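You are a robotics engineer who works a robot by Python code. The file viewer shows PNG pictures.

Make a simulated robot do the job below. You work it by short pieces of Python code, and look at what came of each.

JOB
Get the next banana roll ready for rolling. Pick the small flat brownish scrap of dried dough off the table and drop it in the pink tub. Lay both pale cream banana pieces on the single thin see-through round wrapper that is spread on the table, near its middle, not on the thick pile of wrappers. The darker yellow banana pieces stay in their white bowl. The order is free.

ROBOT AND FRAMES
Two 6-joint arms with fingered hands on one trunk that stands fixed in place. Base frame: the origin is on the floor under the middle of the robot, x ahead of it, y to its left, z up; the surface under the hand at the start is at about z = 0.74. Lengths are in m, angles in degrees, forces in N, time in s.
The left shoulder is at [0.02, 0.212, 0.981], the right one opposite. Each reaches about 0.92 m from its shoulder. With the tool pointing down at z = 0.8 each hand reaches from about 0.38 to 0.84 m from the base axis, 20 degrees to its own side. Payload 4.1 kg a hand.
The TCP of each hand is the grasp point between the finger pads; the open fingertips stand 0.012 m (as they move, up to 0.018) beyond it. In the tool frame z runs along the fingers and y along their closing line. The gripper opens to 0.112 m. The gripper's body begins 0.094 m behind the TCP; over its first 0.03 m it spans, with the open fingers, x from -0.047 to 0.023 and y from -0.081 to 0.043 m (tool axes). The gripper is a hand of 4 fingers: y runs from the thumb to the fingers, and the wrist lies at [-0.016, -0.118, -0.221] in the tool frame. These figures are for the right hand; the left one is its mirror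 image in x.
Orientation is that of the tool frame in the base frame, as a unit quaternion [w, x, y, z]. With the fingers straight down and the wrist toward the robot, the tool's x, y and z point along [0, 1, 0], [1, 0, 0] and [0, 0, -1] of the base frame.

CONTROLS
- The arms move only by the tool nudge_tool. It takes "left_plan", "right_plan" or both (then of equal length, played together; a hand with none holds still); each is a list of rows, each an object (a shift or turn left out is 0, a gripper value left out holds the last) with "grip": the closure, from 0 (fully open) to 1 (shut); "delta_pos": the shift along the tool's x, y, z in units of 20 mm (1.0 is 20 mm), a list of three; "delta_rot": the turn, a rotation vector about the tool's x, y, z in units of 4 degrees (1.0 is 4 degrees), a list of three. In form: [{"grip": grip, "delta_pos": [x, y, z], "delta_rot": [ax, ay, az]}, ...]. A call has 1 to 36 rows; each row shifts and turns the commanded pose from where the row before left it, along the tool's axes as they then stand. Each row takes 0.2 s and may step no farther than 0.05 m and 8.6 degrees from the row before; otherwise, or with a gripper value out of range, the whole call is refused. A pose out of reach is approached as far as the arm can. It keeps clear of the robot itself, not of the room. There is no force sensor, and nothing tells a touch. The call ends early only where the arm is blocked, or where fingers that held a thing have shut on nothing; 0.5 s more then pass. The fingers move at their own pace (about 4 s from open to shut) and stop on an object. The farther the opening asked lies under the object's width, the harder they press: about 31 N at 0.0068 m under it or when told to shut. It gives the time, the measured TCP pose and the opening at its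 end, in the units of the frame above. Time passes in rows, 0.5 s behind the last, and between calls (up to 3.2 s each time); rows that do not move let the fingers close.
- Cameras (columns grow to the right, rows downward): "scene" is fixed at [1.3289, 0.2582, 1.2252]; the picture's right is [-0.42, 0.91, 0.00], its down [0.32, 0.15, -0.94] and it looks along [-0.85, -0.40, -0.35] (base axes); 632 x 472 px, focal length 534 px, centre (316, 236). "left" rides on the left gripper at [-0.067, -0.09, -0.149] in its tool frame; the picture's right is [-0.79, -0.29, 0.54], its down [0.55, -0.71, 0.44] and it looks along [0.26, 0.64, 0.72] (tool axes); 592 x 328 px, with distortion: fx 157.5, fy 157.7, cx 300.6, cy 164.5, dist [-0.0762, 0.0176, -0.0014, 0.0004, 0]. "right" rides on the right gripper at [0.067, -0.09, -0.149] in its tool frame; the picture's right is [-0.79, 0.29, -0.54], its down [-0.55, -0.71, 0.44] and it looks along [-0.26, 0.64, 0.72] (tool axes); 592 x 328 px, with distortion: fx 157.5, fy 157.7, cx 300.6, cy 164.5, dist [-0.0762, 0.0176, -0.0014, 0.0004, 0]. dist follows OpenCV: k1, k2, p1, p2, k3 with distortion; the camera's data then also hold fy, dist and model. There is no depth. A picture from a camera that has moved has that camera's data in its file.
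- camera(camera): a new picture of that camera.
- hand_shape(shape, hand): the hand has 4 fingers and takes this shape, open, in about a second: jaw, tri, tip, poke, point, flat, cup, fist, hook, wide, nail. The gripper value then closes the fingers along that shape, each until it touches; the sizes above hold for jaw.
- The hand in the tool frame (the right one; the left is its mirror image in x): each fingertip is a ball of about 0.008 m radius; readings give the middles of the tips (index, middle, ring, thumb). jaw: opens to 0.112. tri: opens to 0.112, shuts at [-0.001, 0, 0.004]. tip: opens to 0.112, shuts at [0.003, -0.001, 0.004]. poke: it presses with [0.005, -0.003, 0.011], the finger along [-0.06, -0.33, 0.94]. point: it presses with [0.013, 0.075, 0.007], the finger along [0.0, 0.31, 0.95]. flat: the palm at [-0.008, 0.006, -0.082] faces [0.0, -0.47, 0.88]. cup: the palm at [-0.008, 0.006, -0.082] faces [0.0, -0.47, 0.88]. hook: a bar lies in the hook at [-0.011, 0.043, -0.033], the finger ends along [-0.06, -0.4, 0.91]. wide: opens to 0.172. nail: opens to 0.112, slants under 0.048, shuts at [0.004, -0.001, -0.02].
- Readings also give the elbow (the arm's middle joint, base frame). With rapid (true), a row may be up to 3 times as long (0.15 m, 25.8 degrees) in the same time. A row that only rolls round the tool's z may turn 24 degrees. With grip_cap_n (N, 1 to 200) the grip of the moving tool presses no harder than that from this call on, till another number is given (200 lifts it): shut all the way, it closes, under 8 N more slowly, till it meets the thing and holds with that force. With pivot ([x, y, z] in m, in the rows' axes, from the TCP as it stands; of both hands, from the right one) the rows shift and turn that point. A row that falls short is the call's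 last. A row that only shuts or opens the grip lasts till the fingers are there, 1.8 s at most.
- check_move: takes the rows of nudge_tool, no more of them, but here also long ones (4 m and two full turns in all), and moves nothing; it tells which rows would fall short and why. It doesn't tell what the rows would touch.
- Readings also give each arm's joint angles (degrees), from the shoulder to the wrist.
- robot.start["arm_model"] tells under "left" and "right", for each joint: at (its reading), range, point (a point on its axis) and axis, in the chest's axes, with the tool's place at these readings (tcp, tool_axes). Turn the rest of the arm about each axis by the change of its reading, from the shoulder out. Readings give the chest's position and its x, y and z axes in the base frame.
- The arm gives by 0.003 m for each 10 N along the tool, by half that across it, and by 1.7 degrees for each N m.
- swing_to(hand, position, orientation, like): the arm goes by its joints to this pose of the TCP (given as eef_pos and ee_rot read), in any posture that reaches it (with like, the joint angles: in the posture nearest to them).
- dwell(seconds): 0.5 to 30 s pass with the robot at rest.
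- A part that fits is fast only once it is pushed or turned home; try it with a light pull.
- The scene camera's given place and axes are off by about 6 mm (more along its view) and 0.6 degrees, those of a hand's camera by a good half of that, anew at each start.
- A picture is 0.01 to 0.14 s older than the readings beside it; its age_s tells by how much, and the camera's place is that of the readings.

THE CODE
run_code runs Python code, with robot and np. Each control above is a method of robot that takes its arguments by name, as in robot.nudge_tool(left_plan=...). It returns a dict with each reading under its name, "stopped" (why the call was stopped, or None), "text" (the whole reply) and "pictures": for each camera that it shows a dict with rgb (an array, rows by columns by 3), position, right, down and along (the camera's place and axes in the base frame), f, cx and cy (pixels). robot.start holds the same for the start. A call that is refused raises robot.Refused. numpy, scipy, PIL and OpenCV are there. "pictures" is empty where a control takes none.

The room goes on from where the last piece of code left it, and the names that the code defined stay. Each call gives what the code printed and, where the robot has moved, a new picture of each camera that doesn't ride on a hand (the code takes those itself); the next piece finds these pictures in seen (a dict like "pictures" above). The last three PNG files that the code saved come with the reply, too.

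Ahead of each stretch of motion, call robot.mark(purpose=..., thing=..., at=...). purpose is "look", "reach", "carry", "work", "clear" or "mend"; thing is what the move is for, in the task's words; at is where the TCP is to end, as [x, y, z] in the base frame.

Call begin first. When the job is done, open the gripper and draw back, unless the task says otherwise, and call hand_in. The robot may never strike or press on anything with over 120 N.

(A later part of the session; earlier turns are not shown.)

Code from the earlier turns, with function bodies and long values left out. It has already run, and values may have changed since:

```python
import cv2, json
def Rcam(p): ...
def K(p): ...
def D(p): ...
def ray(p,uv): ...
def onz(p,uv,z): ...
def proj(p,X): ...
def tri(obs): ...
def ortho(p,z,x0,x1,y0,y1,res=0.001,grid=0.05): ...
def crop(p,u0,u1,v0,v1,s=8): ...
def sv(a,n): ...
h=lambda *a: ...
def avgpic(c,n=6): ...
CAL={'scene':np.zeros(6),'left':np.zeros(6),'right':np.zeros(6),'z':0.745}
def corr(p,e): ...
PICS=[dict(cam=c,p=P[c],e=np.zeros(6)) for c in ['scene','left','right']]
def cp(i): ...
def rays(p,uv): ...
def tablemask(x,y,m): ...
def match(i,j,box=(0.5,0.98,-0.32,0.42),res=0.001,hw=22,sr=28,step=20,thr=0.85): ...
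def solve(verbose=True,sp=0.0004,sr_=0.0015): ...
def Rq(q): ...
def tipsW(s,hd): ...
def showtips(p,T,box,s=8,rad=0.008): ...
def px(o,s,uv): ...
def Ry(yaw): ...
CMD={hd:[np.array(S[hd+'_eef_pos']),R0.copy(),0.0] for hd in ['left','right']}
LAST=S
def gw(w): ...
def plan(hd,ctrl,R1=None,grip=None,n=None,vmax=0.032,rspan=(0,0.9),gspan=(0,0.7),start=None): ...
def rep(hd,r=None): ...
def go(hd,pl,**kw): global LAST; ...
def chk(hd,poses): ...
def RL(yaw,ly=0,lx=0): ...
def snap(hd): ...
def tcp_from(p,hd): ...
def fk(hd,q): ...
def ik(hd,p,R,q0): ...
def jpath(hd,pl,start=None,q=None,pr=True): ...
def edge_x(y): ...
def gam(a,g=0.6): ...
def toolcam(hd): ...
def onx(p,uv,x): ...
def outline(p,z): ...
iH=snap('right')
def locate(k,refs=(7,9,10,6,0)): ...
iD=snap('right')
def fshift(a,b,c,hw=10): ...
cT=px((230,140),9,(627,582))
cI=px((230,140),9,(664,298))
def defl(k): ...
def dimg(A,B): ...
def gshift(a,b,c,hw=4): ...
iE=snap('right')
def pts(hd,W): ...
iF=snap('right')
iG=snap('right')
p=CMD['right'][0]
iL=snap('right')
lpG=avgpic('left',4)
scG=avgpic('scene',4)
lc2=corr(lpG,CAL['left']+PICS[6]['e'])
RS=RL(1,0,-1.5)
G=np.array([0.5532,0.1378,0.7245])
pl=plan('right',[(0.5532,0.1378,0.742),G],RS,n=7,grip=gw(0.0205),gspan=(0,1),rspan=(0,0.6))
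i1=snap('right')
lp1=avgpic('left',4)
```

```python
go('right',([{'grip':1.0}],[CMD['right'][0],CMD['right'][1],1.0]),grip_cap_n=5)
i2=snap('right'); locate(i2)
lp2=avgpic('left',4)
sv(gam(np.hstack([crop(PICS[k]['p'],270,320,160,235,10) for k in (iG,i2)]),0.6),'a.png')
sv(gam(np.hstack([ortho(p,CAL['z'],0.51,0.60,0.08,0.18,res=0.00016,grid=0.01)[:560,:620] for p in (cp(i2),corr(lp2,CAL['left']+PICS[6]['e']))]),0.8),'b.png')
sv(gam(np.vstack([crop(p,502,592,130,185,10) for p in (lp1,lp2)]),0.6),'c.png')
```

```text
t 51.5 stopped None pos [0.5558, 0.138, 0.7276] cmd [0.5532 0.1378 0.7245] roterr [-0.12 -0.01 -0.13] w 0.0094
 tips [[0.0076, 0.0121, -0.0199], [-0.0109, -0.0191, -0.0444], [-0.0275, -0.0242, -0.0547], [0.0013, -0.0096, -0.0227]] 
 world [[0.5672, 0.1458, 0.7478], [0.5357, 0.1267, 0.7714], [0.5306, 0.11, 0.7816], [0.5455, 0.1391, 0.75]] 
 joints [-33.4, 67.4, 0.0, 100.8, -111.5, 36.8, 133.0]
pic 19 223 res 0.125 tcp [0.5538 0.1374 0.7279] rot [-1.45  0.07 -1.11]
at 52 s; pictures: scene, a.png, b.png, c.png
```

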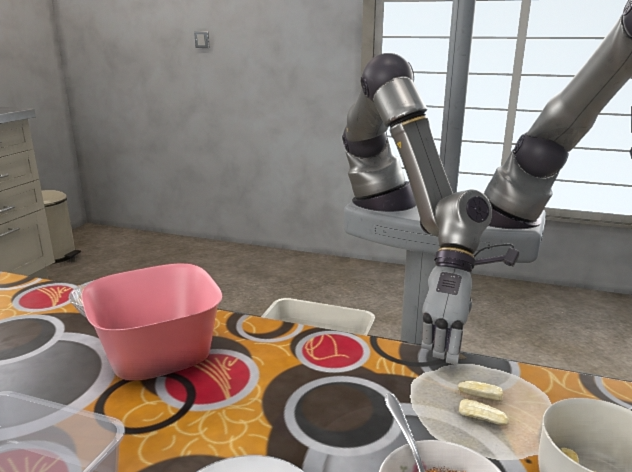

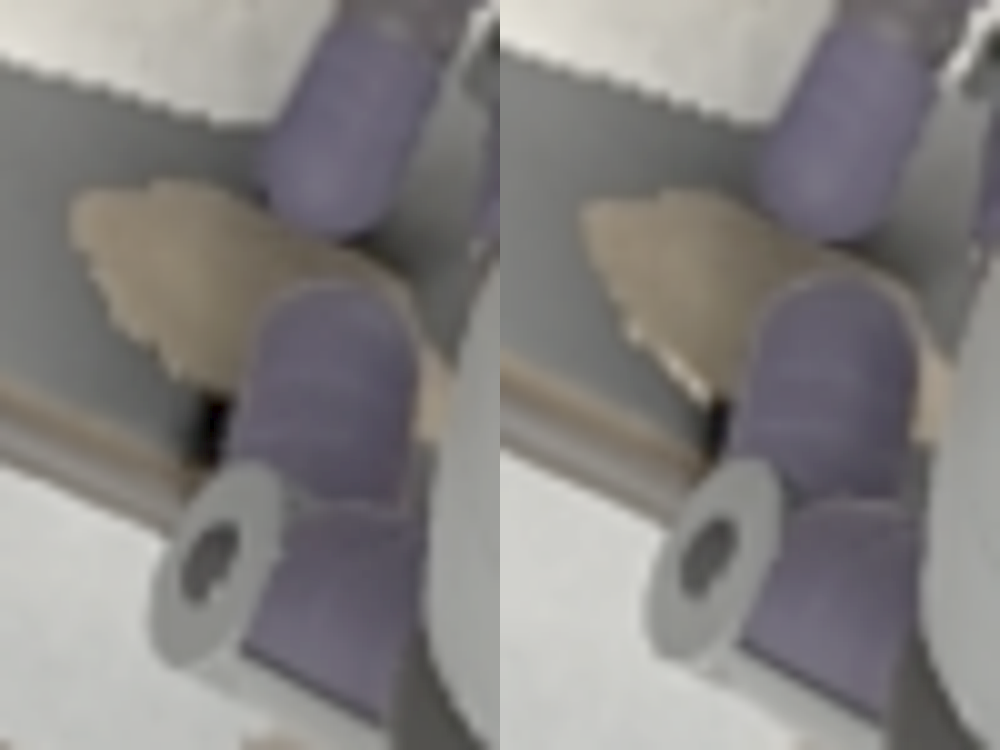

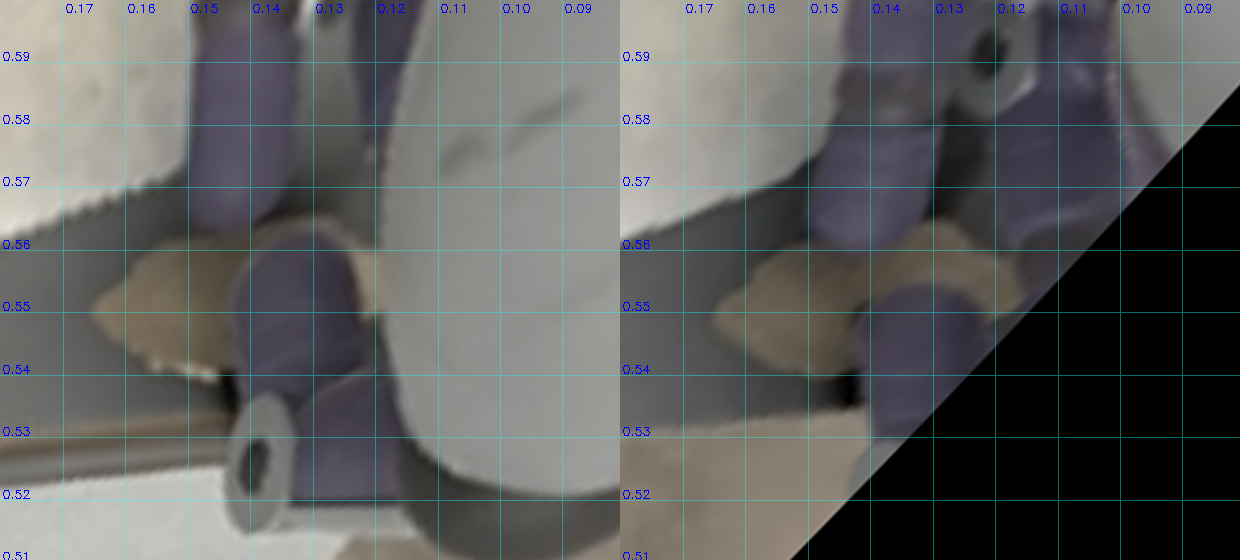

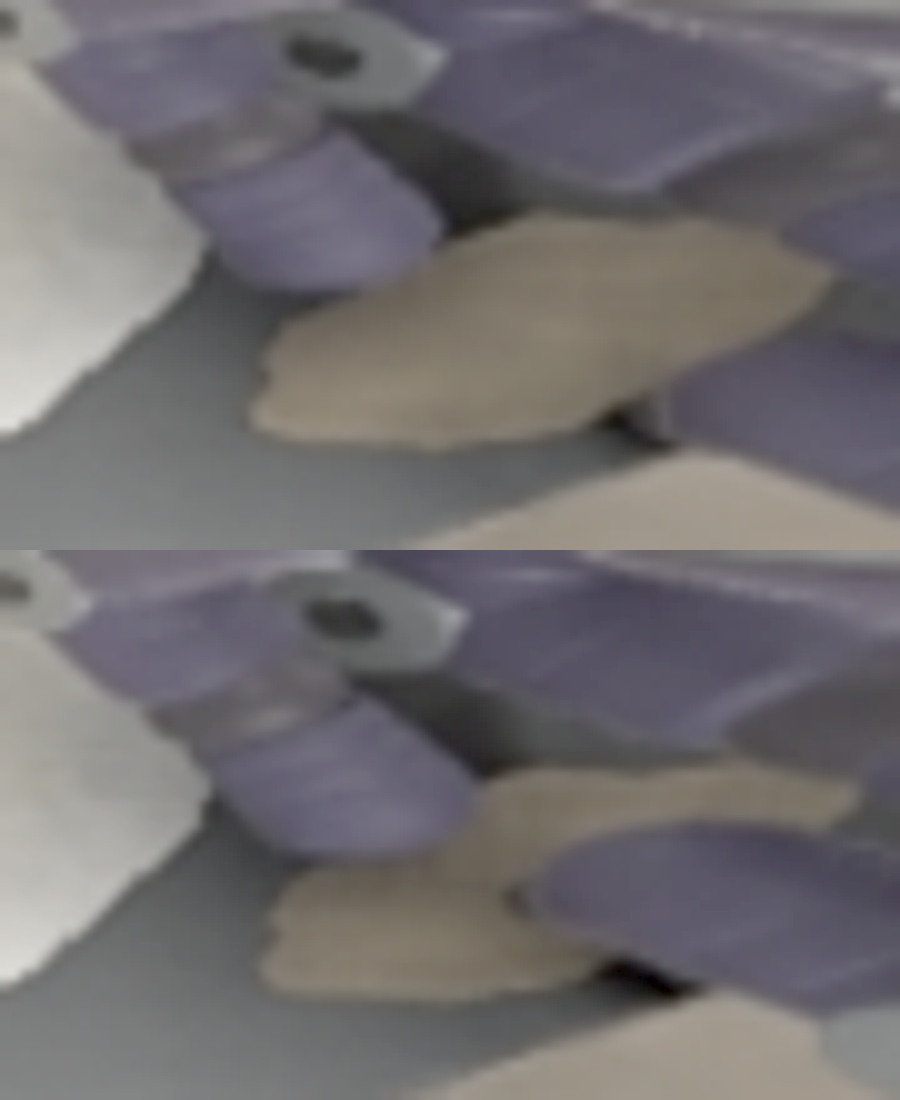

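```python
from scipy.ndimage import map_coordinates
# edge line from cameras that stand on the inner side of the edge
def prof(p,X):
    uv=proj(p,X); ok=(uv[:,0]>1)&(uv[:,0]<p['rgb'].shape[1]-2)&(uv[:,1]>1)&(uv[:,1]<p['rgb'].shape[0]-2)
    return np.stack([map_coordinates(p['rgb'][...,c].astype(float),[uv[:,1],uv[:,0]],order=1) for c in range(3)],1),ok.all()
for k in [0,3,4,9,6,10,12]:
    p=cp(k);E=[]
    for y in np.arange(-0.15,0.3,0.005):
        if 0.115<y<0.165 or -0.12<y<-0.04: continue
        xs=edge_x(y)+np.arange(-0.004,0.004,0.0002); v,ok=prof(p,np.c_[xs,np.full(len(xs),y),np.full(len(xs),CAL['z'])])
        if not ok: continue
        g=np.linalg.norm(np.diff(v,axis=0),axis=1)**3
        if g.max()>20: E.append((y,((xs[1:]-0.0001)@g)/g.sum()))
    E=np.array(E); r=E[:,1]-edge_x(E[:,0]); print(k,p['position'].round(3),len(E),E[:,0].min().round(2),E[:,0].max().round(2),'offset mm',(np.median(r)*1000).round(2),(np.polyfit(E[:,0]-0.14,r,1)*1000).round(2))
im=ortho(cp(10),CAL['z']+0.0007,0.52,0.58,0.10,0.18,res=0.0002,grid=0).astype(float)
im9=ortho(cp(9),CAL['z']+0.0007,0.52,0.58,0.10,0.18,res=0.0002,grid=0).astype(float)
s_=np.minimum(im[...,0]-im[...,2],(im9[...,0]-im9[...,2])+8); m=(s_>s_[150:170,190:210].mean()/2).astype(np.uint8); n_,l_=cv2.connectedComponents(m); m=(l_==l_[160,200]).astype(np.uint8)
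cn=cv2.findContours(m,cv2.RETR_EXTERNAL,cv2.CHAIN_APPROX_NONE)[0][0][::6,0]; rr,cc=np.nonzero(m)
C0=np.array([0.58-rr.mean()*.0002,0.18-cc.mean()*.0002]); OUT=np.c_[0.58-cn[:,1]*.0002,0.18-cn[:,0]*.0002]-C0; print(C0)
def scrap_pose(p,g):
    im=ortho(p,CAL['z']+0.0007,0.50,0.59,0.09,0.19,res=0.0002,grid=0); f=cv2.GaussianBlur((im[...,0].astype(float)-im[...,2])/(im.mean(2)+5),(0,0),2)
    N=OUT/np.array([1,4.]);N/=np.linalg.norm(N,axis=1,keepdims=True)
    def W(v,o=0):
        c,s=np.cos(np.radians(v[2])),np.sin(np.radians(v[2])); X=(OUT+o*N)@np.array([[c,s],[-s,c]])+v[:2]/1000
        return [(0.59-X[:,0])/.0002,(0.19-X[:,1])/.0002]
    sc_=lambda v:-np.clip(np.clip(map_coordinates(f,W(v,-.001),order=1),0,.3)-np.clip(map_coordinates(f,W(v,.001),order=1),0,.3),0,1).sum()
    from scipy.optimize import minimize
    v0=np.array([g[0]*1000,g[1]*1000,g[2]]); v=minimize(sc_,v0,method='Nelder-Mead',options=dict(initial_simplex=v0+np.array([[0,0,0],[1,0,0],[0,1,0],[0,0,3]]))).x
    im=gam(im,0.7).copy(); r,c=W(v); cv2.polylines(im,[np.c_[c,r].astype(np.int32)],True,(0,255,0),1)
    cv2.line(im,(0,int((0.59-edge_x(0.19))/.0002)),(500,int((0.59-edge_x(0.09))/.0002)),(255,0,0),1)
    print('scrap',v.round(1),'inside mm',round(v[0]-edge_x(v[1]/1000)*1000,1)); return v,im
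sv(np.hstack([scrap_pose(p,(0.5515,0.1405,3))[1] for p in (cp(i2),corr(lp2,CAL['left']+PICS[6]['e']))]),'a.png')
RP=RL(6,0,-47)
p_=plan('right',[(0.54,0.138,0.80),(0.49,0.135,0.80),(0.51,0.138,0.745)],RP,rspan=(0.2,0.9));jpath('right',p_);print(robot.check_move(right_plan=p_[0])['text'])
```

```text
0 [1.322 0.255 1.234] 52 -0.15 0.3 offset mm 1.13 [-5.8   0.75]
3 [0.609 0.02  0.943] 18 -0.15 0.02 offset mm 2.29 [-6.98  1.07]
4 [0.614 0.034 0.892] 8 -0.15 -0.03 offset mm 3.06 [-8.61  0.77]
9 [0.539 0.256 0.9  ] 26 0.17 0.3 offset mm -0.07 [-6.3   0.62]
6 [0.502 0.354 1.067] 27 0.17 0.3 offset mm -0.82 [-3.1 -0.5]
10 [0.453 0.184 0.946] 62 -0.15 0.3 offset mm -0.79 [-8.25 -0.69]
12 [0.473 0.169 0.879] 53 -0.15 0.3 offset mm -0.66 [-7.47 -0.57]
[0.5479772  0.13970666]
scrap [551.1 141.6   4. ] inside mm 16.5
scrap [551.5 141.5   3.9] inside mm 16.9
[0.553 0.138 0.726] [ -33.   68.    0.  101. -112.   37.  134.] 0.0
[0.552 0.138 0.731] [ -34.   67.    0.  101. -111.   37.  133.] 0.0
[0.55  0.138 0.738] [ -34.   66.    0.  102. -110.   37.  133.] 0.0
[0.547 0.138 0.747] [ -35.   65.    0.  104. -113.   38.  136.] 0.0
[0.543 0.138 0.758] [ -35.   64.    0.  107. -120.   42.  142.] 0.0
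[0.537 0.137 0.768] [ -35.   63.    0.  112. -127.   48.  149.] 0.0
[0.529 0.137 0.778] [ -36.   63.    0.  116. -134.   57.  156.] 0.0
[0.518 0.137 0.784] [ -37.   64.    0.  121. -138.   67.  162.] 0.0
[0.508 0.137 0.779] [ -37.   68.    0.  123. -142.   79.  167.] 0.0
[0.505 0.137 0.768] [ -36.   73.    0.  123. -145.   89.  169.] 0.0
[0.506 0.137 0.759] [ -35.   77.    0.  122. -147.   96.  170.] 0.0
[0.508 0.138 0.751] [ -34.   80.    0.  121. -149.  100.  171.] 0.0
[0.509 0.138 0.747] [ -34.   81.    0.  120. -150.  101.  170.] 0.0
[0.51  0.138 0.745] [ -33.   81.    0.  120. -150.  101.  170.] 0.0
every row is in reach
right fingertips at the last pose, as now bent (base frame): [[0.504, 0.145, 0.768], [0.467, 0.122, 0.762], [0.458, 0.105, 0.765], [0.488, 0.136, 0.755]]
at 52 s; pictures: scene, a.png
```

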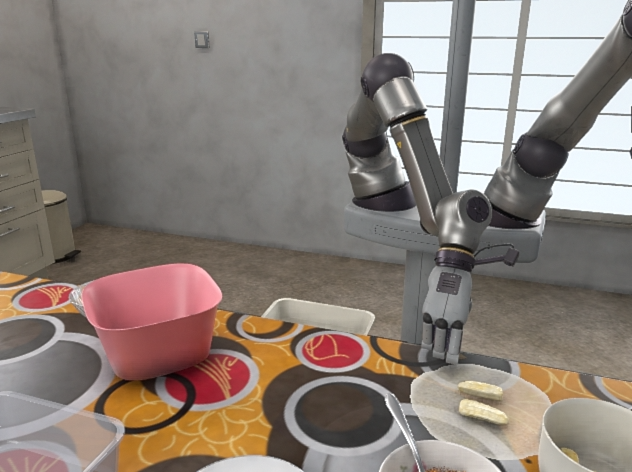

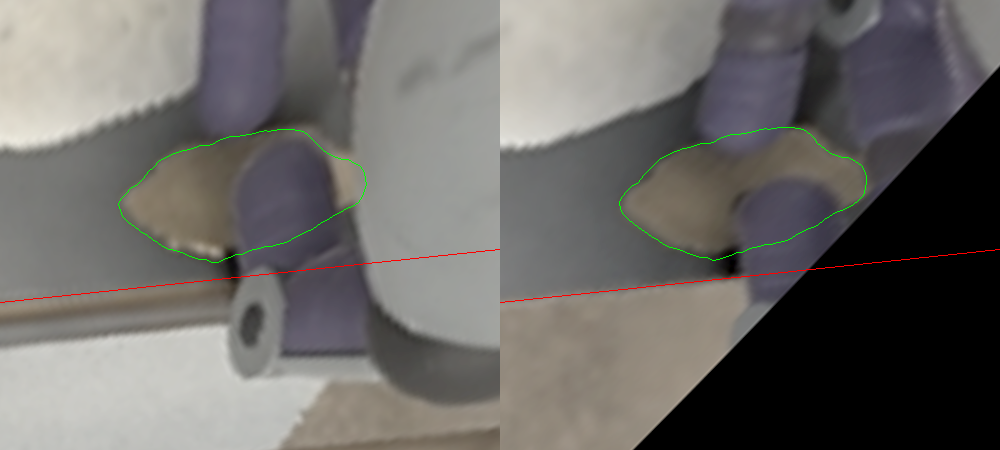

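```python
def edge_x(y): return 0.5354-0.1115*(y-0.14)
NV=np.array([np.cos(np.radians(6.4)),np.sin(np.radians(6.4)),0]); SV=np.array([-NV[1],NV[0],0])
for yaw in [-4,0,6,12]:
  for ph in [42,47]:
    print(yaw,ph,[ik('right',np.array(p),RL(yaw,0,-ph),np.array([-33,81,0,120,-150,101,170.]))[0].round(0) for p in [(0.51,0.138,0.745),(0.533,0.14,0.745),(0.55,0.14,0.77)]])
p0=CMD['right'][0]
E1=np.array([0.5452,0.1352,0.7262])
robot.mark(purpose='mend',thing='scrap of dried dough: slide it to overhang the table edge',at=[0.540,0.1346,0.7262])
pl=plan('right',[(0.5532,0.1355,0.7262),E1],RL(1,0,0),n=5,rspan=(0,0.5))
pl[1][2]=gw(0.017)
go('right',([{'grip':gw(0.017)}]+pl[0],pl[1]))
i3=snap('right'); locate(i3)
lp3=avgpic('left',4)
sv(np.hstack([scrap_pose(p,(0.5465,0.141,4))[1] for p in (cp(i3),corr(lp3,CAL['left']+PICS[6]['e']))]),'a.png')
sv(gam(crop(PICS[i3]['p'],260,330,160,235,10),0.6),'b.png')
```

```text
-4 42 [array([ -41.,   80.,    0.,  117., -132.,   92.,  172.]), array([ -39.,   80.,    0.,  113., -134.,   90.,  169.]), array([ -38.,   77.,    0.,  112., -135.,   87.,  166.])]
-4 47 [array([ -41.,   83.,    0.,  116., -133.,   98.,  173.]), array([ -39.,   83.,    0.,  112., -135.,   96.,  170.]), array([ -38.,   80.,    0.,  111., -136.,   93.,  167.])]
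0 42 [array([ -38.,   79.,    0.,  119., -139.,   93.,  171.]), array([ -36.,   79.,    0.,  115., -141.,   90.,  168.]), array([ -36.,   76.,    0.,  114., -141.,   87.,  166.])]
0 47 [array([ -38.,   82.,    0.,  118., -139.,   99.,  173.]), array([ -36.,   82.,    0.,  114., -142.,   97.,  170.]), array([ -35.,   79.,    0.,  113., -143.,   94.,  167.])]
6 42 [array([ -34.,   78.,    0.,  121., -149.,   94.,  170.]), array([ -32.,   78.,    0.,  117., -150.,   90.,  167.]), array([ -32.,   75.,    0.,  116., -151.,   87.,  165.])]
6 47 [array([ -33.,   81.,    0.,  120., -150.,  101.,  170.]), array([ -31.,   81.,    0.,  116., -152.,   97.,  168.]), array([ -31.,   78.,    0.,  115., -153.,   94.,  166.])]
12 42 [array([ -30.,   77.,    0.,  122., -159.,   93.,  167.]), array([ -28.,   77.,    0.,  118., -160.,   90.,  165.]), array([ -28.,   74.,    0.,  117., -160.,   85.,  163.])]
12 47 [array([ -29.,   81.,    0.,  121., -161.,  100.,  167.]), array([ -27.,   81.,    0.,  117., -162.,   97.,  165.]), array([ -27.,   77.,    0.,  116., -163.,   92.,  164.])]
t 53.6 stopped None pos [0.5456, 0.1368, 0.7287] cmd [0.5452 0.1352 0.7262] roterr [ 0.08  0.08 -0.05] w 0.014
 tips [[0.0076, 0.0121, -0.0199], [-0.0116, -0.0191, -0.0463], [-0.0267, -0.0238, -0.0562], [0.001, -0.0149, -0.022]] 
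 world [[0.5576, 0.1446, 0.7486], [0.5268, 0.1248, 0.775], [0.5224, 0.1096, 0.7849], [0.5307, 0.1375, 0.7507]] 
 joints [-33.7, 66.6, 0.0, 102.0, -109.7, 36.0, 132.0]
pic 20 218 res 0.125 tcp [0.5455 0.1355 0.7265] rot [-0.05  0.08 -1.07]
scrap [542.8 141.5  11. ] inside mm 7.6
scrap [547.2 142.2   2.5] inside mm 12.1
at 54 s; pictures: scene, a.png, b.png
```

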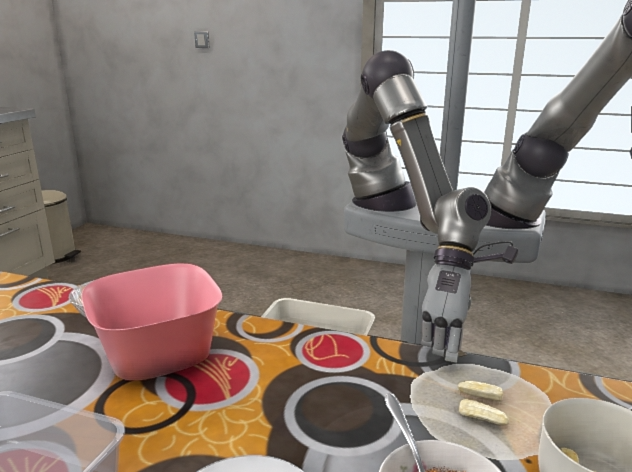

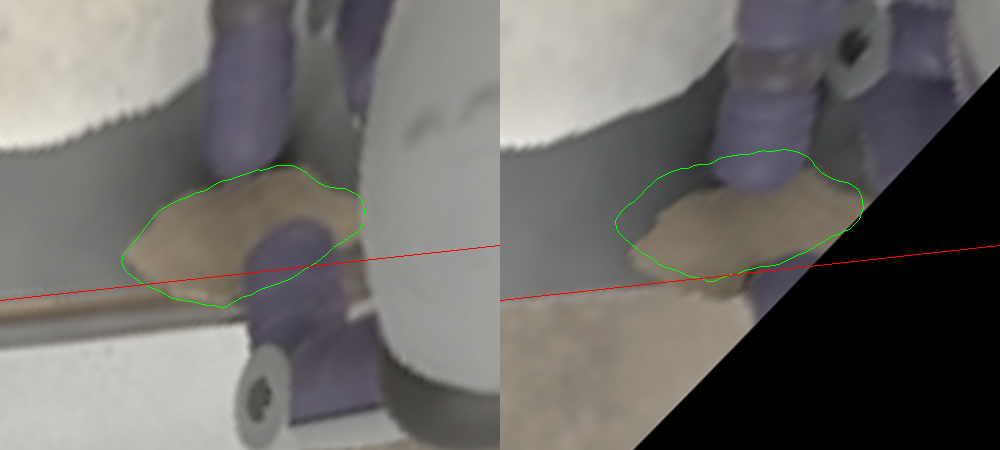

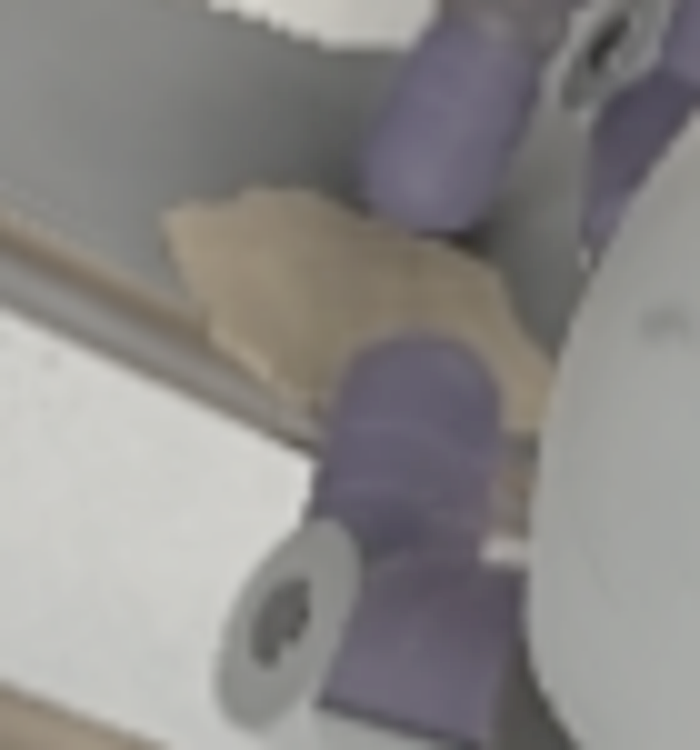

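```python
for k in [iH,iD,iE,iF,iG,iL,i1,i2,i3]:
    st=PICS[k]['st']; d=PICS[k]
    print(k,fk('right',st['right_joint angles'])[0].round(4),st['right_eef_pos'],tcp_from(d['p'],'right')[0].round(4),tcp_from(corr(d['p'],d['e']),'right')[0].round(4))
i4=snap('right'); locate(i4)
sv(np.hstack([gam(crop(PICS[k]['p'],270,330,120,235,7),0.6) for k in (i2,i3,i4)]),'a.png')
lp4=avgpic('left',4)
sv(gam(np.vstack([crop(p,492,592,125,195,7) for p in (lp2,lp4)]),0.6),'b.png')
sv(np.hstack([scrap_pose(p,(0.5428,0.1415,11))[1] for p in (cp(i4),corr(lp4,CAL['left']+PICS[6]['e']))]),'c.png')
```

```text
12 [0.5599 0.1089 0.7339] [0.5601, 0.1085, 0.7333] [0.5586 0.1101 0.7315] [0.5592 0.1102 0.7332]
13 [0.56   0.1084 0.7292] [0.56, 0.1084, 0.7289] [0.5602 0.1093 0.7283] [0.5593 0.1097 0.7288]
14 [0.5609 0.1088 0.7288] [0.5607, 0.1085, 0.7279] [0.5597 0.1107 0.7264] [0.5595 0.1098 0.7279]
15 [0.5559 0.1373 0.7292] [0.5567, 0.1371, 0.7288] [0.5549 0.1378 0.7276] [0.5555 0.1379 0.7278]
16 [0.556  0.1367 0.7287] [0.5567, 0.1369, 0.7285] [0.5549 0.1376 0.7273] [0.5552 0.1376 0.7276]
17 [0.5582 0.1352 0.7471] [0.5581, 0.1348, 0.7459] [0.5576 0.1357 0.7458] [0.5575 0.136  0.7453]
18 [0.5536 0.1379 0.7289] [0.554, 0.1372, 0.7288] [0.5529 0.1383 0.7281] [0.5534 0.1386 0.7277]
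19 [0.5549 0.1376 0.7285] [0.5558, 0.138, 0.7276] [0.5531 0.1385 0.7272] [0.5538 0.1386 0.7279]
20 [0.5462 0.135  0.7288] [0.5456, 0.1368, 0.7287] [0.5456 0.1366 0.7279] [0.5454 0.1367 0.7265]
pic 21 218 res 0.12 tcp [0.5455 0.1355 0.7265] rot [-0.04  0.08 -1.07]
scrap [542.8 141.4  11.6] inside mm 7.6
scrap [544.2 140.6  13.5] inside mm 8.9
at 54 s; pictures: a.png, b.png, c.png
```

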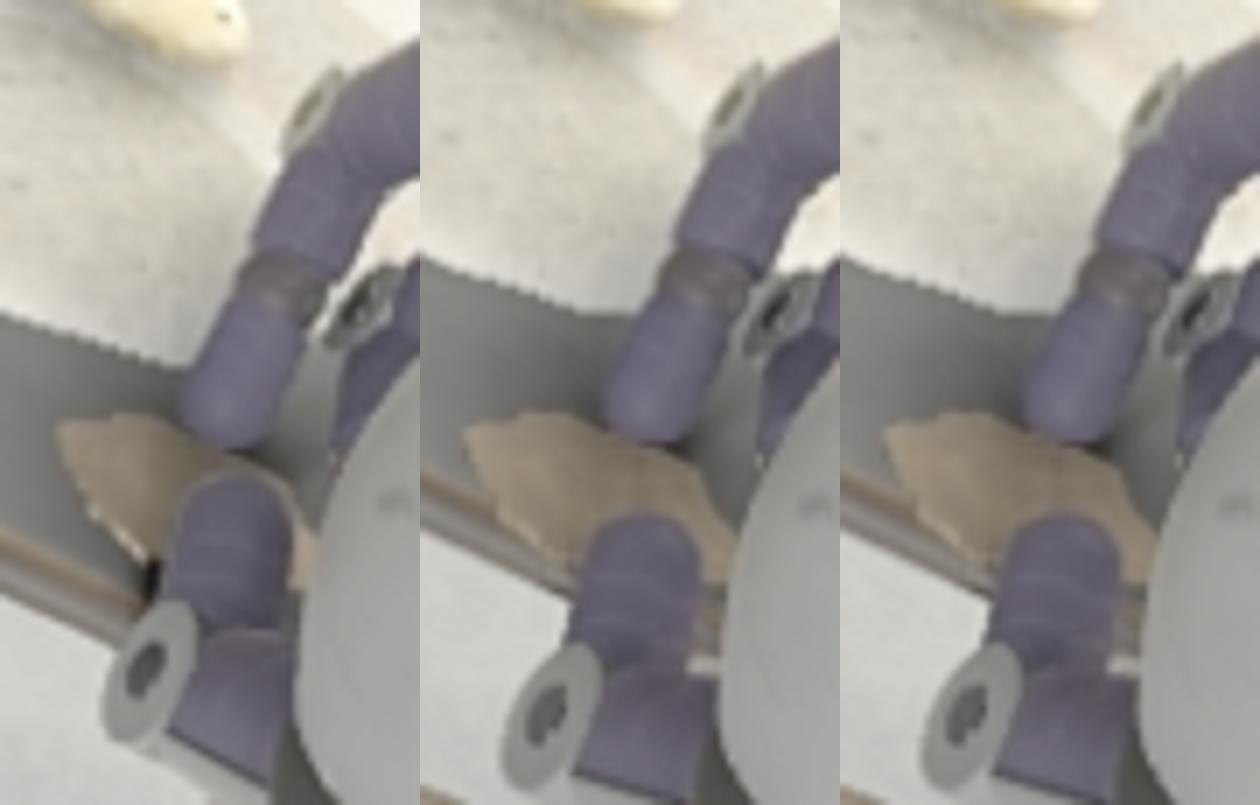

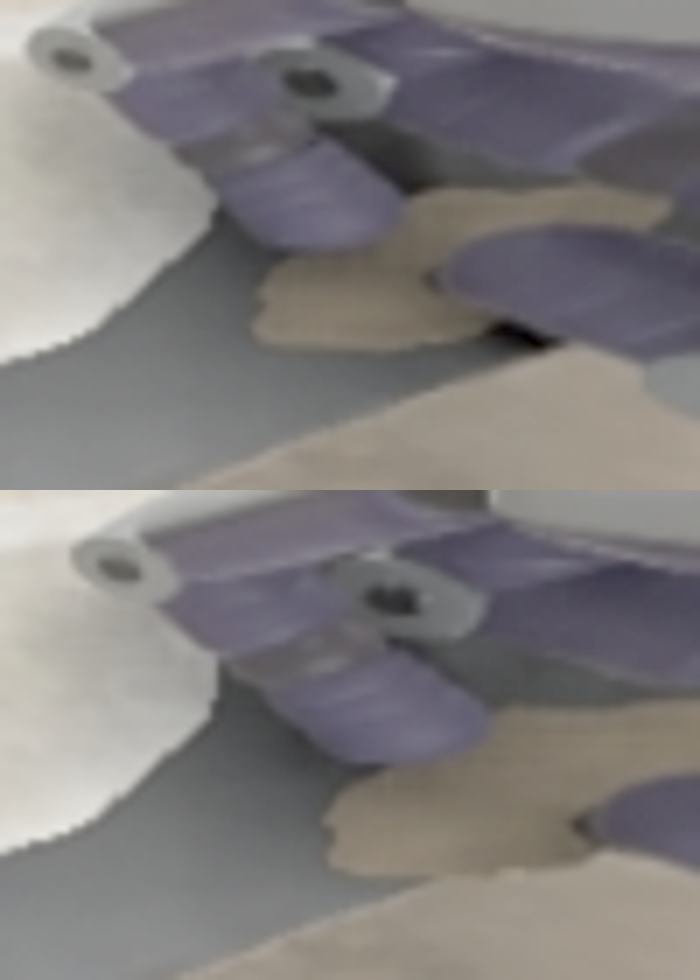

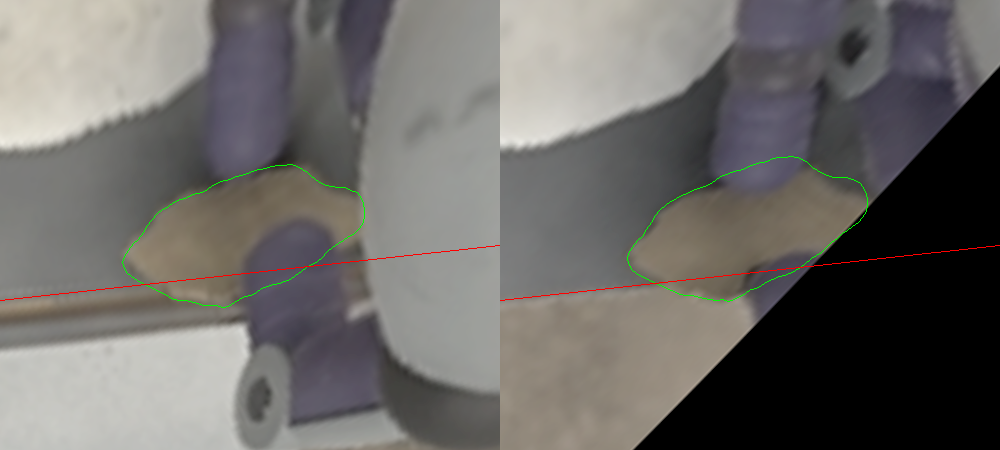

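```python
E2=CMD['right'][0]-0.0026*NV+np.array([-0.0003,-0.0005,0.0005])
pl=plan('right',[E2],RL(1,0,1.5),n=3)
rows=pl[0]+[{'grip':gw(0.032)}]; pl[1][2]=gw(0.032)
go('right',(rows,pl[1]))
i5=snap('right'); locate(i5)
lp5=avgpic('left',4); sc5=avgpic('scene',4)
res=[scrap_pose(p,(0.5402,0.141,11)) for p in (cp(i5),corr(lp5,CAL['left']+PICS[6]['e']))]
sv(np.hstack([r[1] for r in res]),'a.png')
sv(gam(crop(PICS[i5]['p'],260,330,160,235,10),0.6),'b.png')
```

```text
t 55.3 stopped None pos [0.5439, 0.1353, 0.7288] cmd [0.5423 0.1344 0.7267] roterr [-0.2   0.01 -0.13] w 0.0356
 tips [[0.0091, 0.0262, -0.0202], [-0.0111, -0.0152, -0.0351], [-0.0272, -0.0223, -0.0448], [0.001, -0.0247, -0.0203]] 
 world [[0.5704, 0.1449, 0.7484], [0.5297, 0.1239, 0.7642], [0.5232, 0.1077, 0.7741], [0.5197, 0.1358, 0.7497]] 
 joints [-34.0, 66.3, 0.0, 101.7, -107.0, 35.0, 129.7]
pic 22 211 res 0.12 tcp [0.5428 0.1345 0.7286] rot [ 1.35  0.09 -1.07]
scrap [541.6 141.6   6.1] inside mm 6.3
scrap [543.8 140.7  13. ] inside mm 8.5
at 55 s; pictures: scene, a.png, b.png
```

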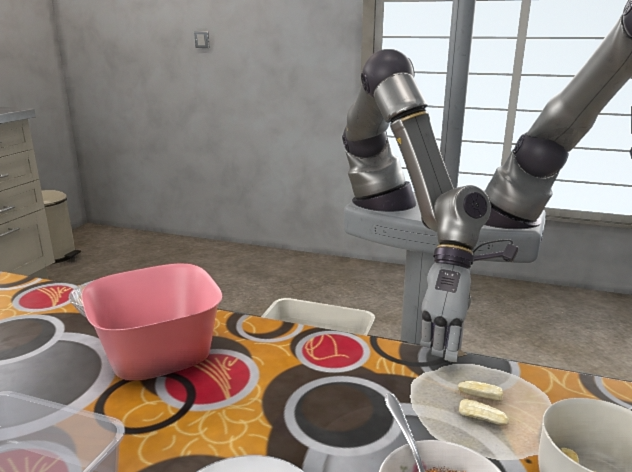

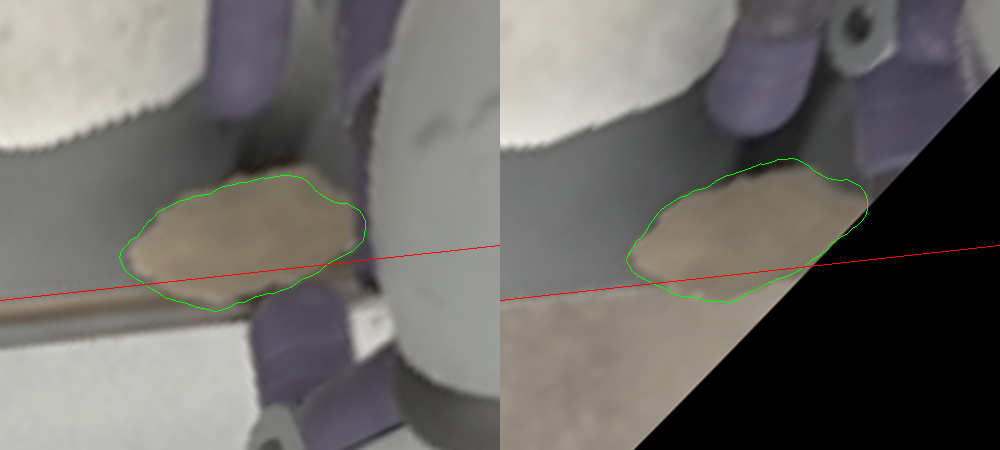

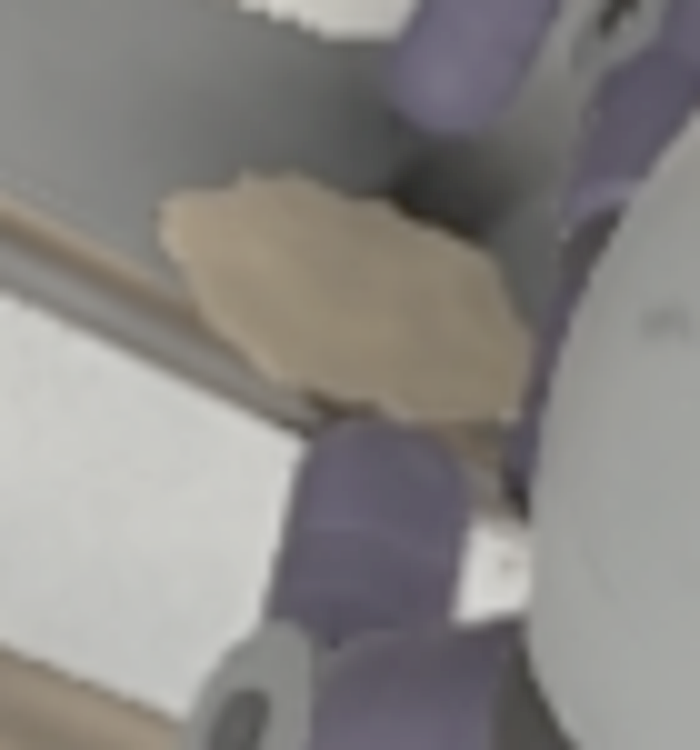

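```python
RP=RL(9,0,-47)
A1=np.array([0.514,0.140,0.772]); A2=np.array([0.5185,0.1425,0.746])
pl=plan('right',[(0.5423,0.135,0.775),(0.53,0.139,0.78),A1],RP,n=14,rspan=(0.2,1),grip=0.0,gspan=(0.5,1))
pl2=plan('right',[(0.514,0.1415,0.75),A2],RP,n=14,grip=gw(0.018),gspan=(0,1),start=pl[1])
t=robot.check_move(right_plan=pl[0]+pl2[0])['text'];print(t)
Q=jpath('right',(pl[0]+pl2[0],None),pr=False);print(Q.min(0).round(0),Q.max(0).round(0))
assert 'every row' in t
robot.mark(purpose='reach',thing='overhanging scrap of dried dough',at=[0.533,0.144,0.743])
go('right',pl)
assert not LAST['stopped']
robot.hand_shape(shape='tri',hand='right')
go('right',pl2,grip_cap_n=20)
i6=snap('right')
def views(k,box=(240,350,150,240)):
    global lpX,scX
    T=tipsW(LAST,'right')[[0,1,3]]
    sv(gam(crop(PICS[k]['p'],*box,10),0.7),'a.png')
    lpX=corr(avgpic('left',4),CAL['left']+PICS[6]['e']); scX=corr(avgpic('scene',6),CAL['scene'])
    sv(gam(np.hstack([crop(scX,420,480,320,375,10),showtips(scX,T,(420,480,320,375),10)]),0.7),'b.png')
    sv(gam(crop(lpX,482,592,120,200,9),0.7),'c.png')
views(i6)
```

```text
every row is in reach
right fingertips at the last pose, as now bent (base frame): [[0.521, 0.152, 0.779], [0.485, 0.126, 0.76], [0.476, 0.108, 0.761], [0.488, 0.138, 0.742]]
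[ -34.   64.    0.  102. -155.   35.  129.] [ -31.   81.    0.  122. -106.   99.  168.]
t 58.6 stopped None pos [0.5144, 0.1387, 0.7731] cmd [0.514 0.14  0.772] roterr [-0.17  0.13  0.03] w 0.1071
 tips [[0.0113, 0.0618, 0.0034], [-0.0111, -0.0152, -0.0351], [-0.0272, -0.0223, -0.0448], [-0.0002, -0.064, 0.0016]] 
 world [[0.5566, 0.1568, 0.8161], [0.4805, 0.122, 0.7858], [0.4713, 0.1042, 0.7871], [0.4726, 0.1319, 0.7251]] 
 joints [-32.4, 76.8, 0.0, 121.9, -154.0, 98.2, 168.3]
t 64.2 stopped None pos [0.5185, 0.1419, 0.7458] cmd [0.5185 0.1425 0.746 ] roterr [-0.06  0.03  0.08] w 0.0176
 tips [[0.0079, 0.0169, 0.0042], [-0.0112, 0.0167, 0.0036], [-0.0268, -0.0213, -0.0453], [0.0005, -0.0176, 0.0033]] 
 world [[0.5317, 0.152, 0.7553], [0.5341, 0.133, 0.7556], [0.4756, 0.108, 0.761], [0.509, 0.1409, 0.7307]] 
 joints [-31.0, 80.9, 0.0, 118.4, -155.4, 98.8, 168.1]
at 64 s; pictures: scene, a.png, b.png, c.png
```

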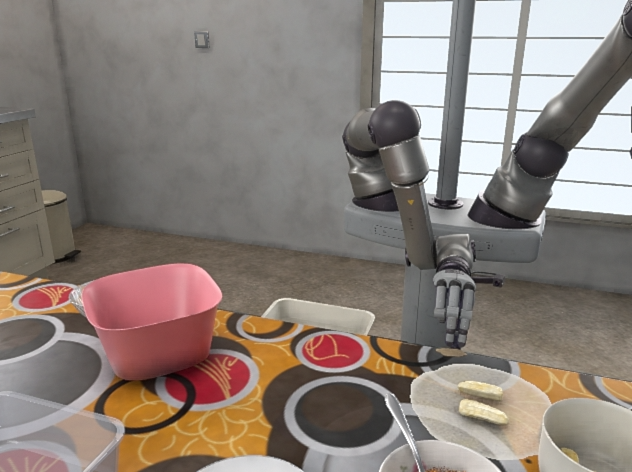

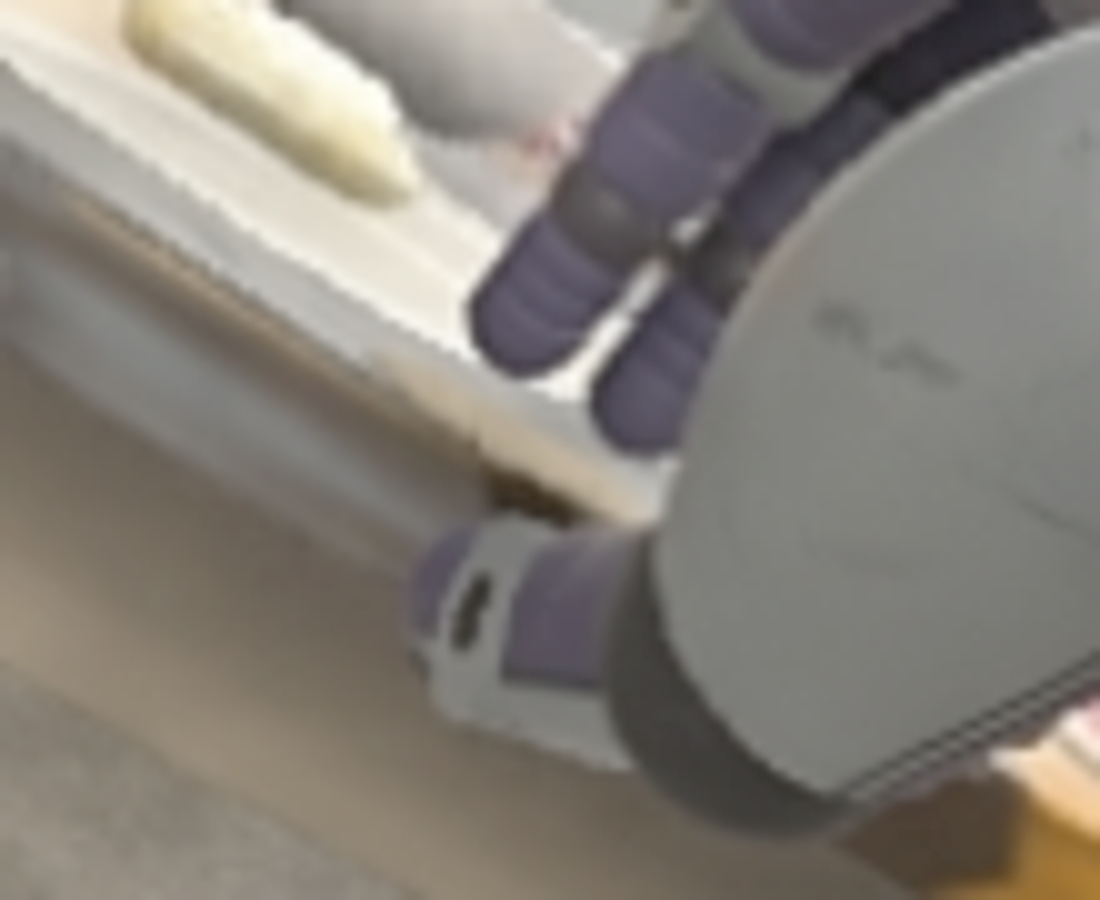

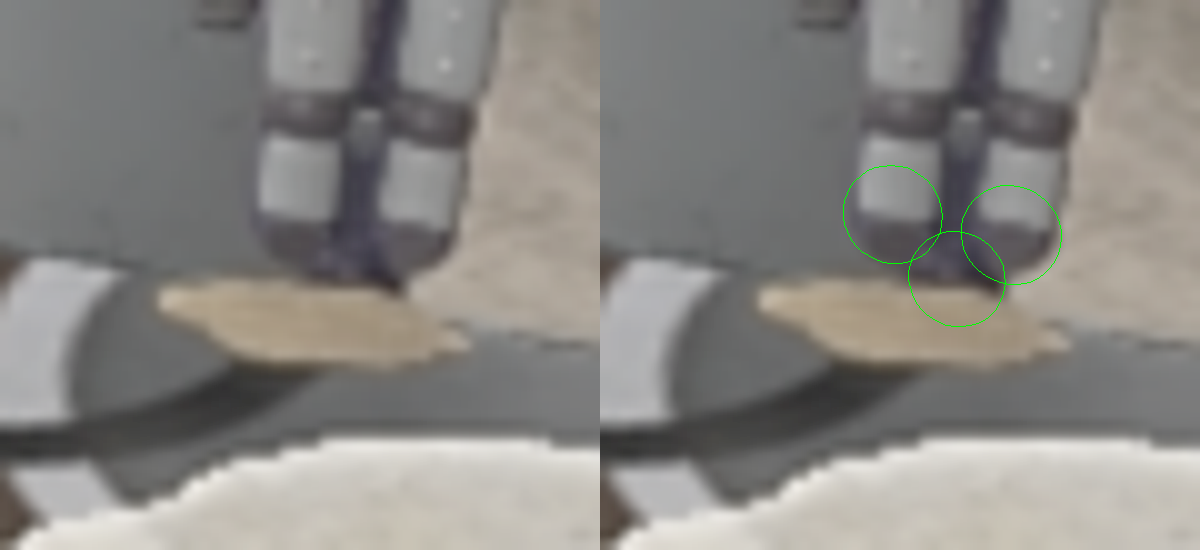

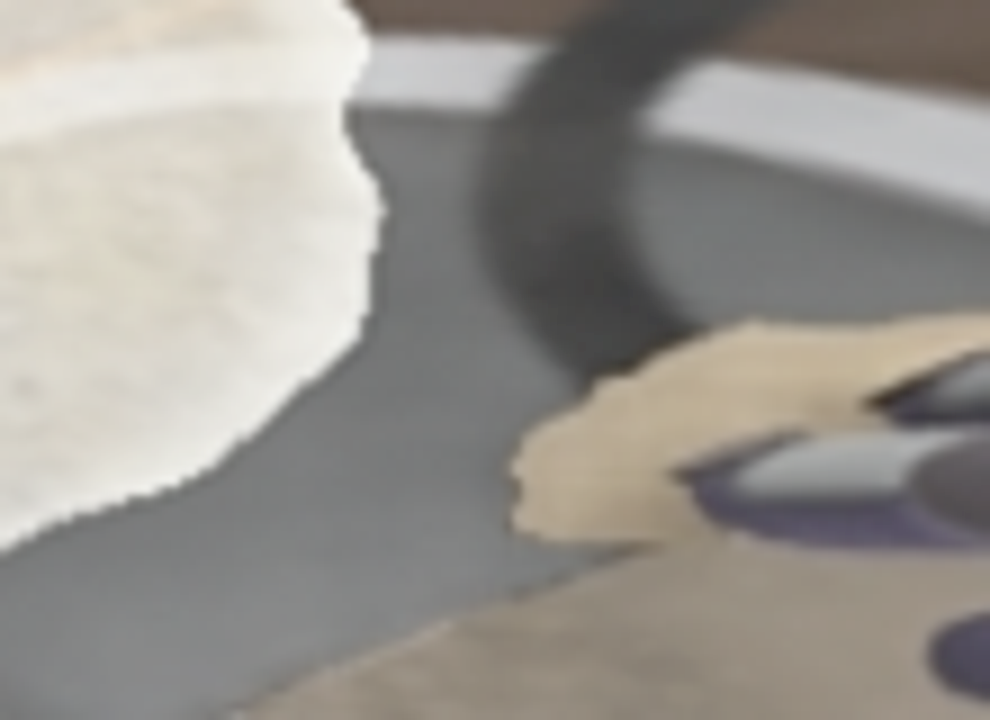

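```python
def outl(v,z):
    c,s=np.cos(np.radians(v[2])),np.sin(np.radians(v[2])); X=OUT@np.array([[c,s],[-s,c]])+np.array(v[:2])/1000
    return np.c_[X,np.full(len(X),z)]
def over(p,box,s,lines,T,g=0.7):
    im=gam(showtips(p,T,box,s),g).copy()
    for X,col in lines:
        cv2.polylines(im,[((proj(p,X)-[box[0],box[2]]+0.5)*s).astype(np.int32)],False,col,1)
    return im
ys=np.linspace(0.08,0.24,30); EDGE=np.c_[edge_x(ys),ys,np.full(30,CAL['z'])]
v,im=scrap_pose(scX,(0.5425,0.1415,10)); 
T=tipsW(LAST,'right')[[0,1,3]]
sv(over(cp(i6),(255,325,165,225),15,[(outl(v,0.7418),(0,0,255)),(EDGE,(255,0,0)),(EDGE-[0,0,0.01],(255,0,0))],T),'a.png')
sv(np.hstack([im,gam(ortho(lpX,CAL['z']+0.0007,0.50,0.59,0.09,0.19,res=0.0002,grid=0.01),0.7),gam(ortho(cp(i5),CAL['z']+0.0007,0.50,0.59,0.09,0.19,res=0.0002,grid=0.01),0.7)]),'b.png')
def enc(X): 
    X=np.atleast_2d(X)-[0.5354,0.14,CAL['z']]; return (np.c_[X@NV,X@SV,X[:,2]]*1000).round(1)
print(enc(T)); O=enc(outl(v,0.7418))
for s in [-12,-8,-4,0,4,8,12,16]:
    k=abs(O[:,1]-s)<1.2; print(s,O[k,0].min(),O[k,0].max())
print('index',enc(tri([(cp(i6),px((240,150),10,(530,318))),(scX,px((420,320),10,(414,230)))])[0]),'middle',enc(tri([(cp(i6),px((240,150),10,(648,400))),(scX,px((420,320),10,(295,220)))])[0]))
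```

```text
scrap [546.8 140.3  11.3] inside mm 11.5
[[ -2.4  12.3  14.2]
 [ -2.1  -6.8  14.5]
 [-26.2   3.9 -10.4]]
-12 2.9 24.4
-8 1.1 24.5
-4 0.4 24.0
0 -0.7 23.3
4 -2.3 22.1
8 -1.7 21.0
12 -0.4 20.0
16 1.6 17.8
index [[-1.3 11.6 16.4]] middle [[ 0.3 -7.2 15.6]]
at 64 s; pictures: a.png, b.png
```

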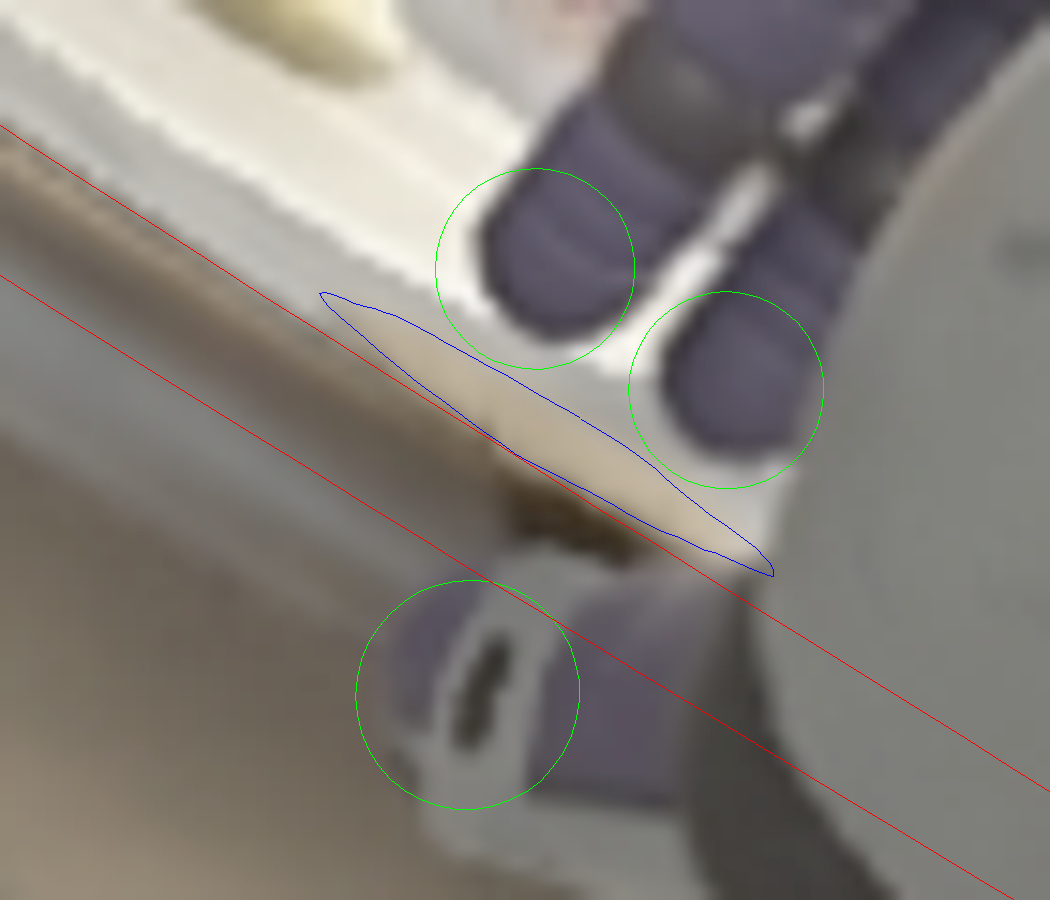

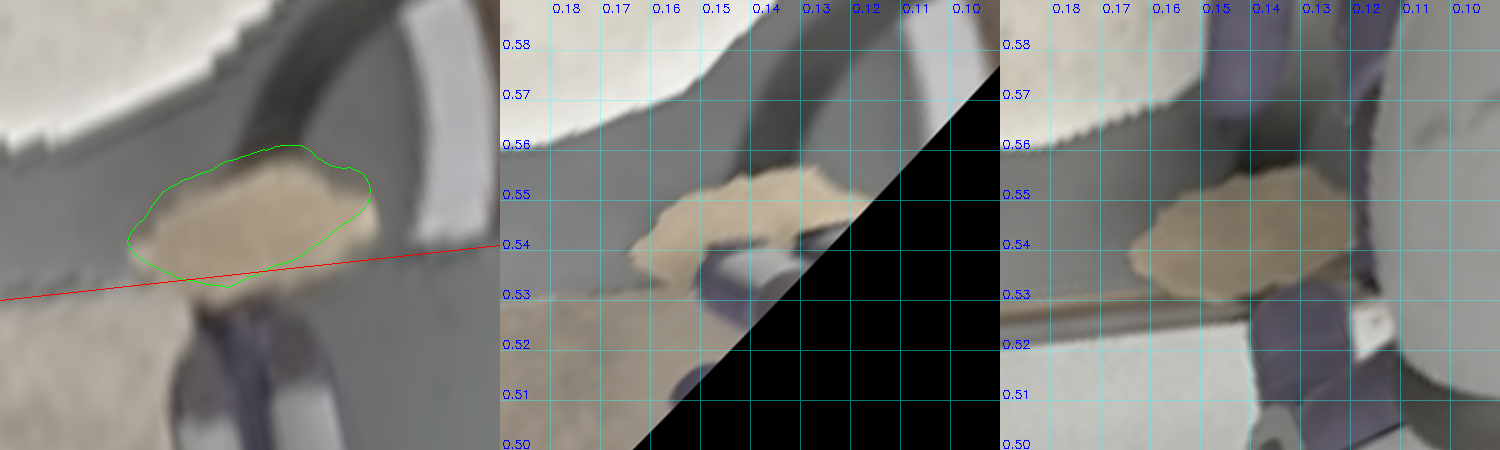

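```python
b=CMD['right'][0].copy()
def en(n,s,z): return b+(n*NV+s*SV+np.array([0,0,z]))/1000
W=[en(1,-.3,-1.2),en(3.5,-.7,-2.8),en(7,-1,-3.2),en(10.5,-1,-3.2),en(13,-1,-3.6),en(13.7,-1,-4.8),en(13.7,-1,-6.2),en(12.8,-1,-6.2),en(11.3,-1,-6.2),en(10.0,-1,-6.2)]
pl=pts('right',W); pl[0][0]['grip']=gw(0.0125); pl[1][2]=gw(0.0125)
robot.mark(purpose='reach',thing='overhanging scrap of dried dough',at=W[-1].tolist())
lpPrev,scPrev=lpX,scX
go('right',pl,grip_cap_n=4)
i7=snap('right'); views(i7); print(enc(tipsW(LAST,'right')[[0,1,3]]))
sv(np.vstack([np.hstack([gam(ortho(p,CAL['z']+0.0007,0.50,0.58,0.09,0.19,res=0.0002,grid=0.01),0.7) for p in ps]) for ps in [(lpPrev,lpX),(scPrev,scX)]]),'c.png')
```

```text
t 66.6 stopped None pos [0.5297, 0.1425, 0.7416] cmd [0.5285 0.1426 0.7398] roterr [-0.06  0.03  0.08] w 0.0127
 tips [[0.007, 0.0144, 0.0042], [-0.0103, 0.0144, 0.004], [-0.0273, -0.0204, -0.0457], [0.0007, -0.0148, 0.004]] 
 world [[0.5413, 0.1514, 0.7493], [0.5439, 0.1343, 0.7494], [0.4872, 0.1081, 0.7578], [0.5225, 0.1421, 0.728]] 
 joints [-29.8, 81.6, 0.0, 116.0, -156.6, 97.5, 167.0]
[[  7.2  10.7   8.2]
 [  7.8  -6.6   8.3]
 [-12.6   3.5 -13.1]]
at 67 s; pictures: scene, a.png, b.png, c.png
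```

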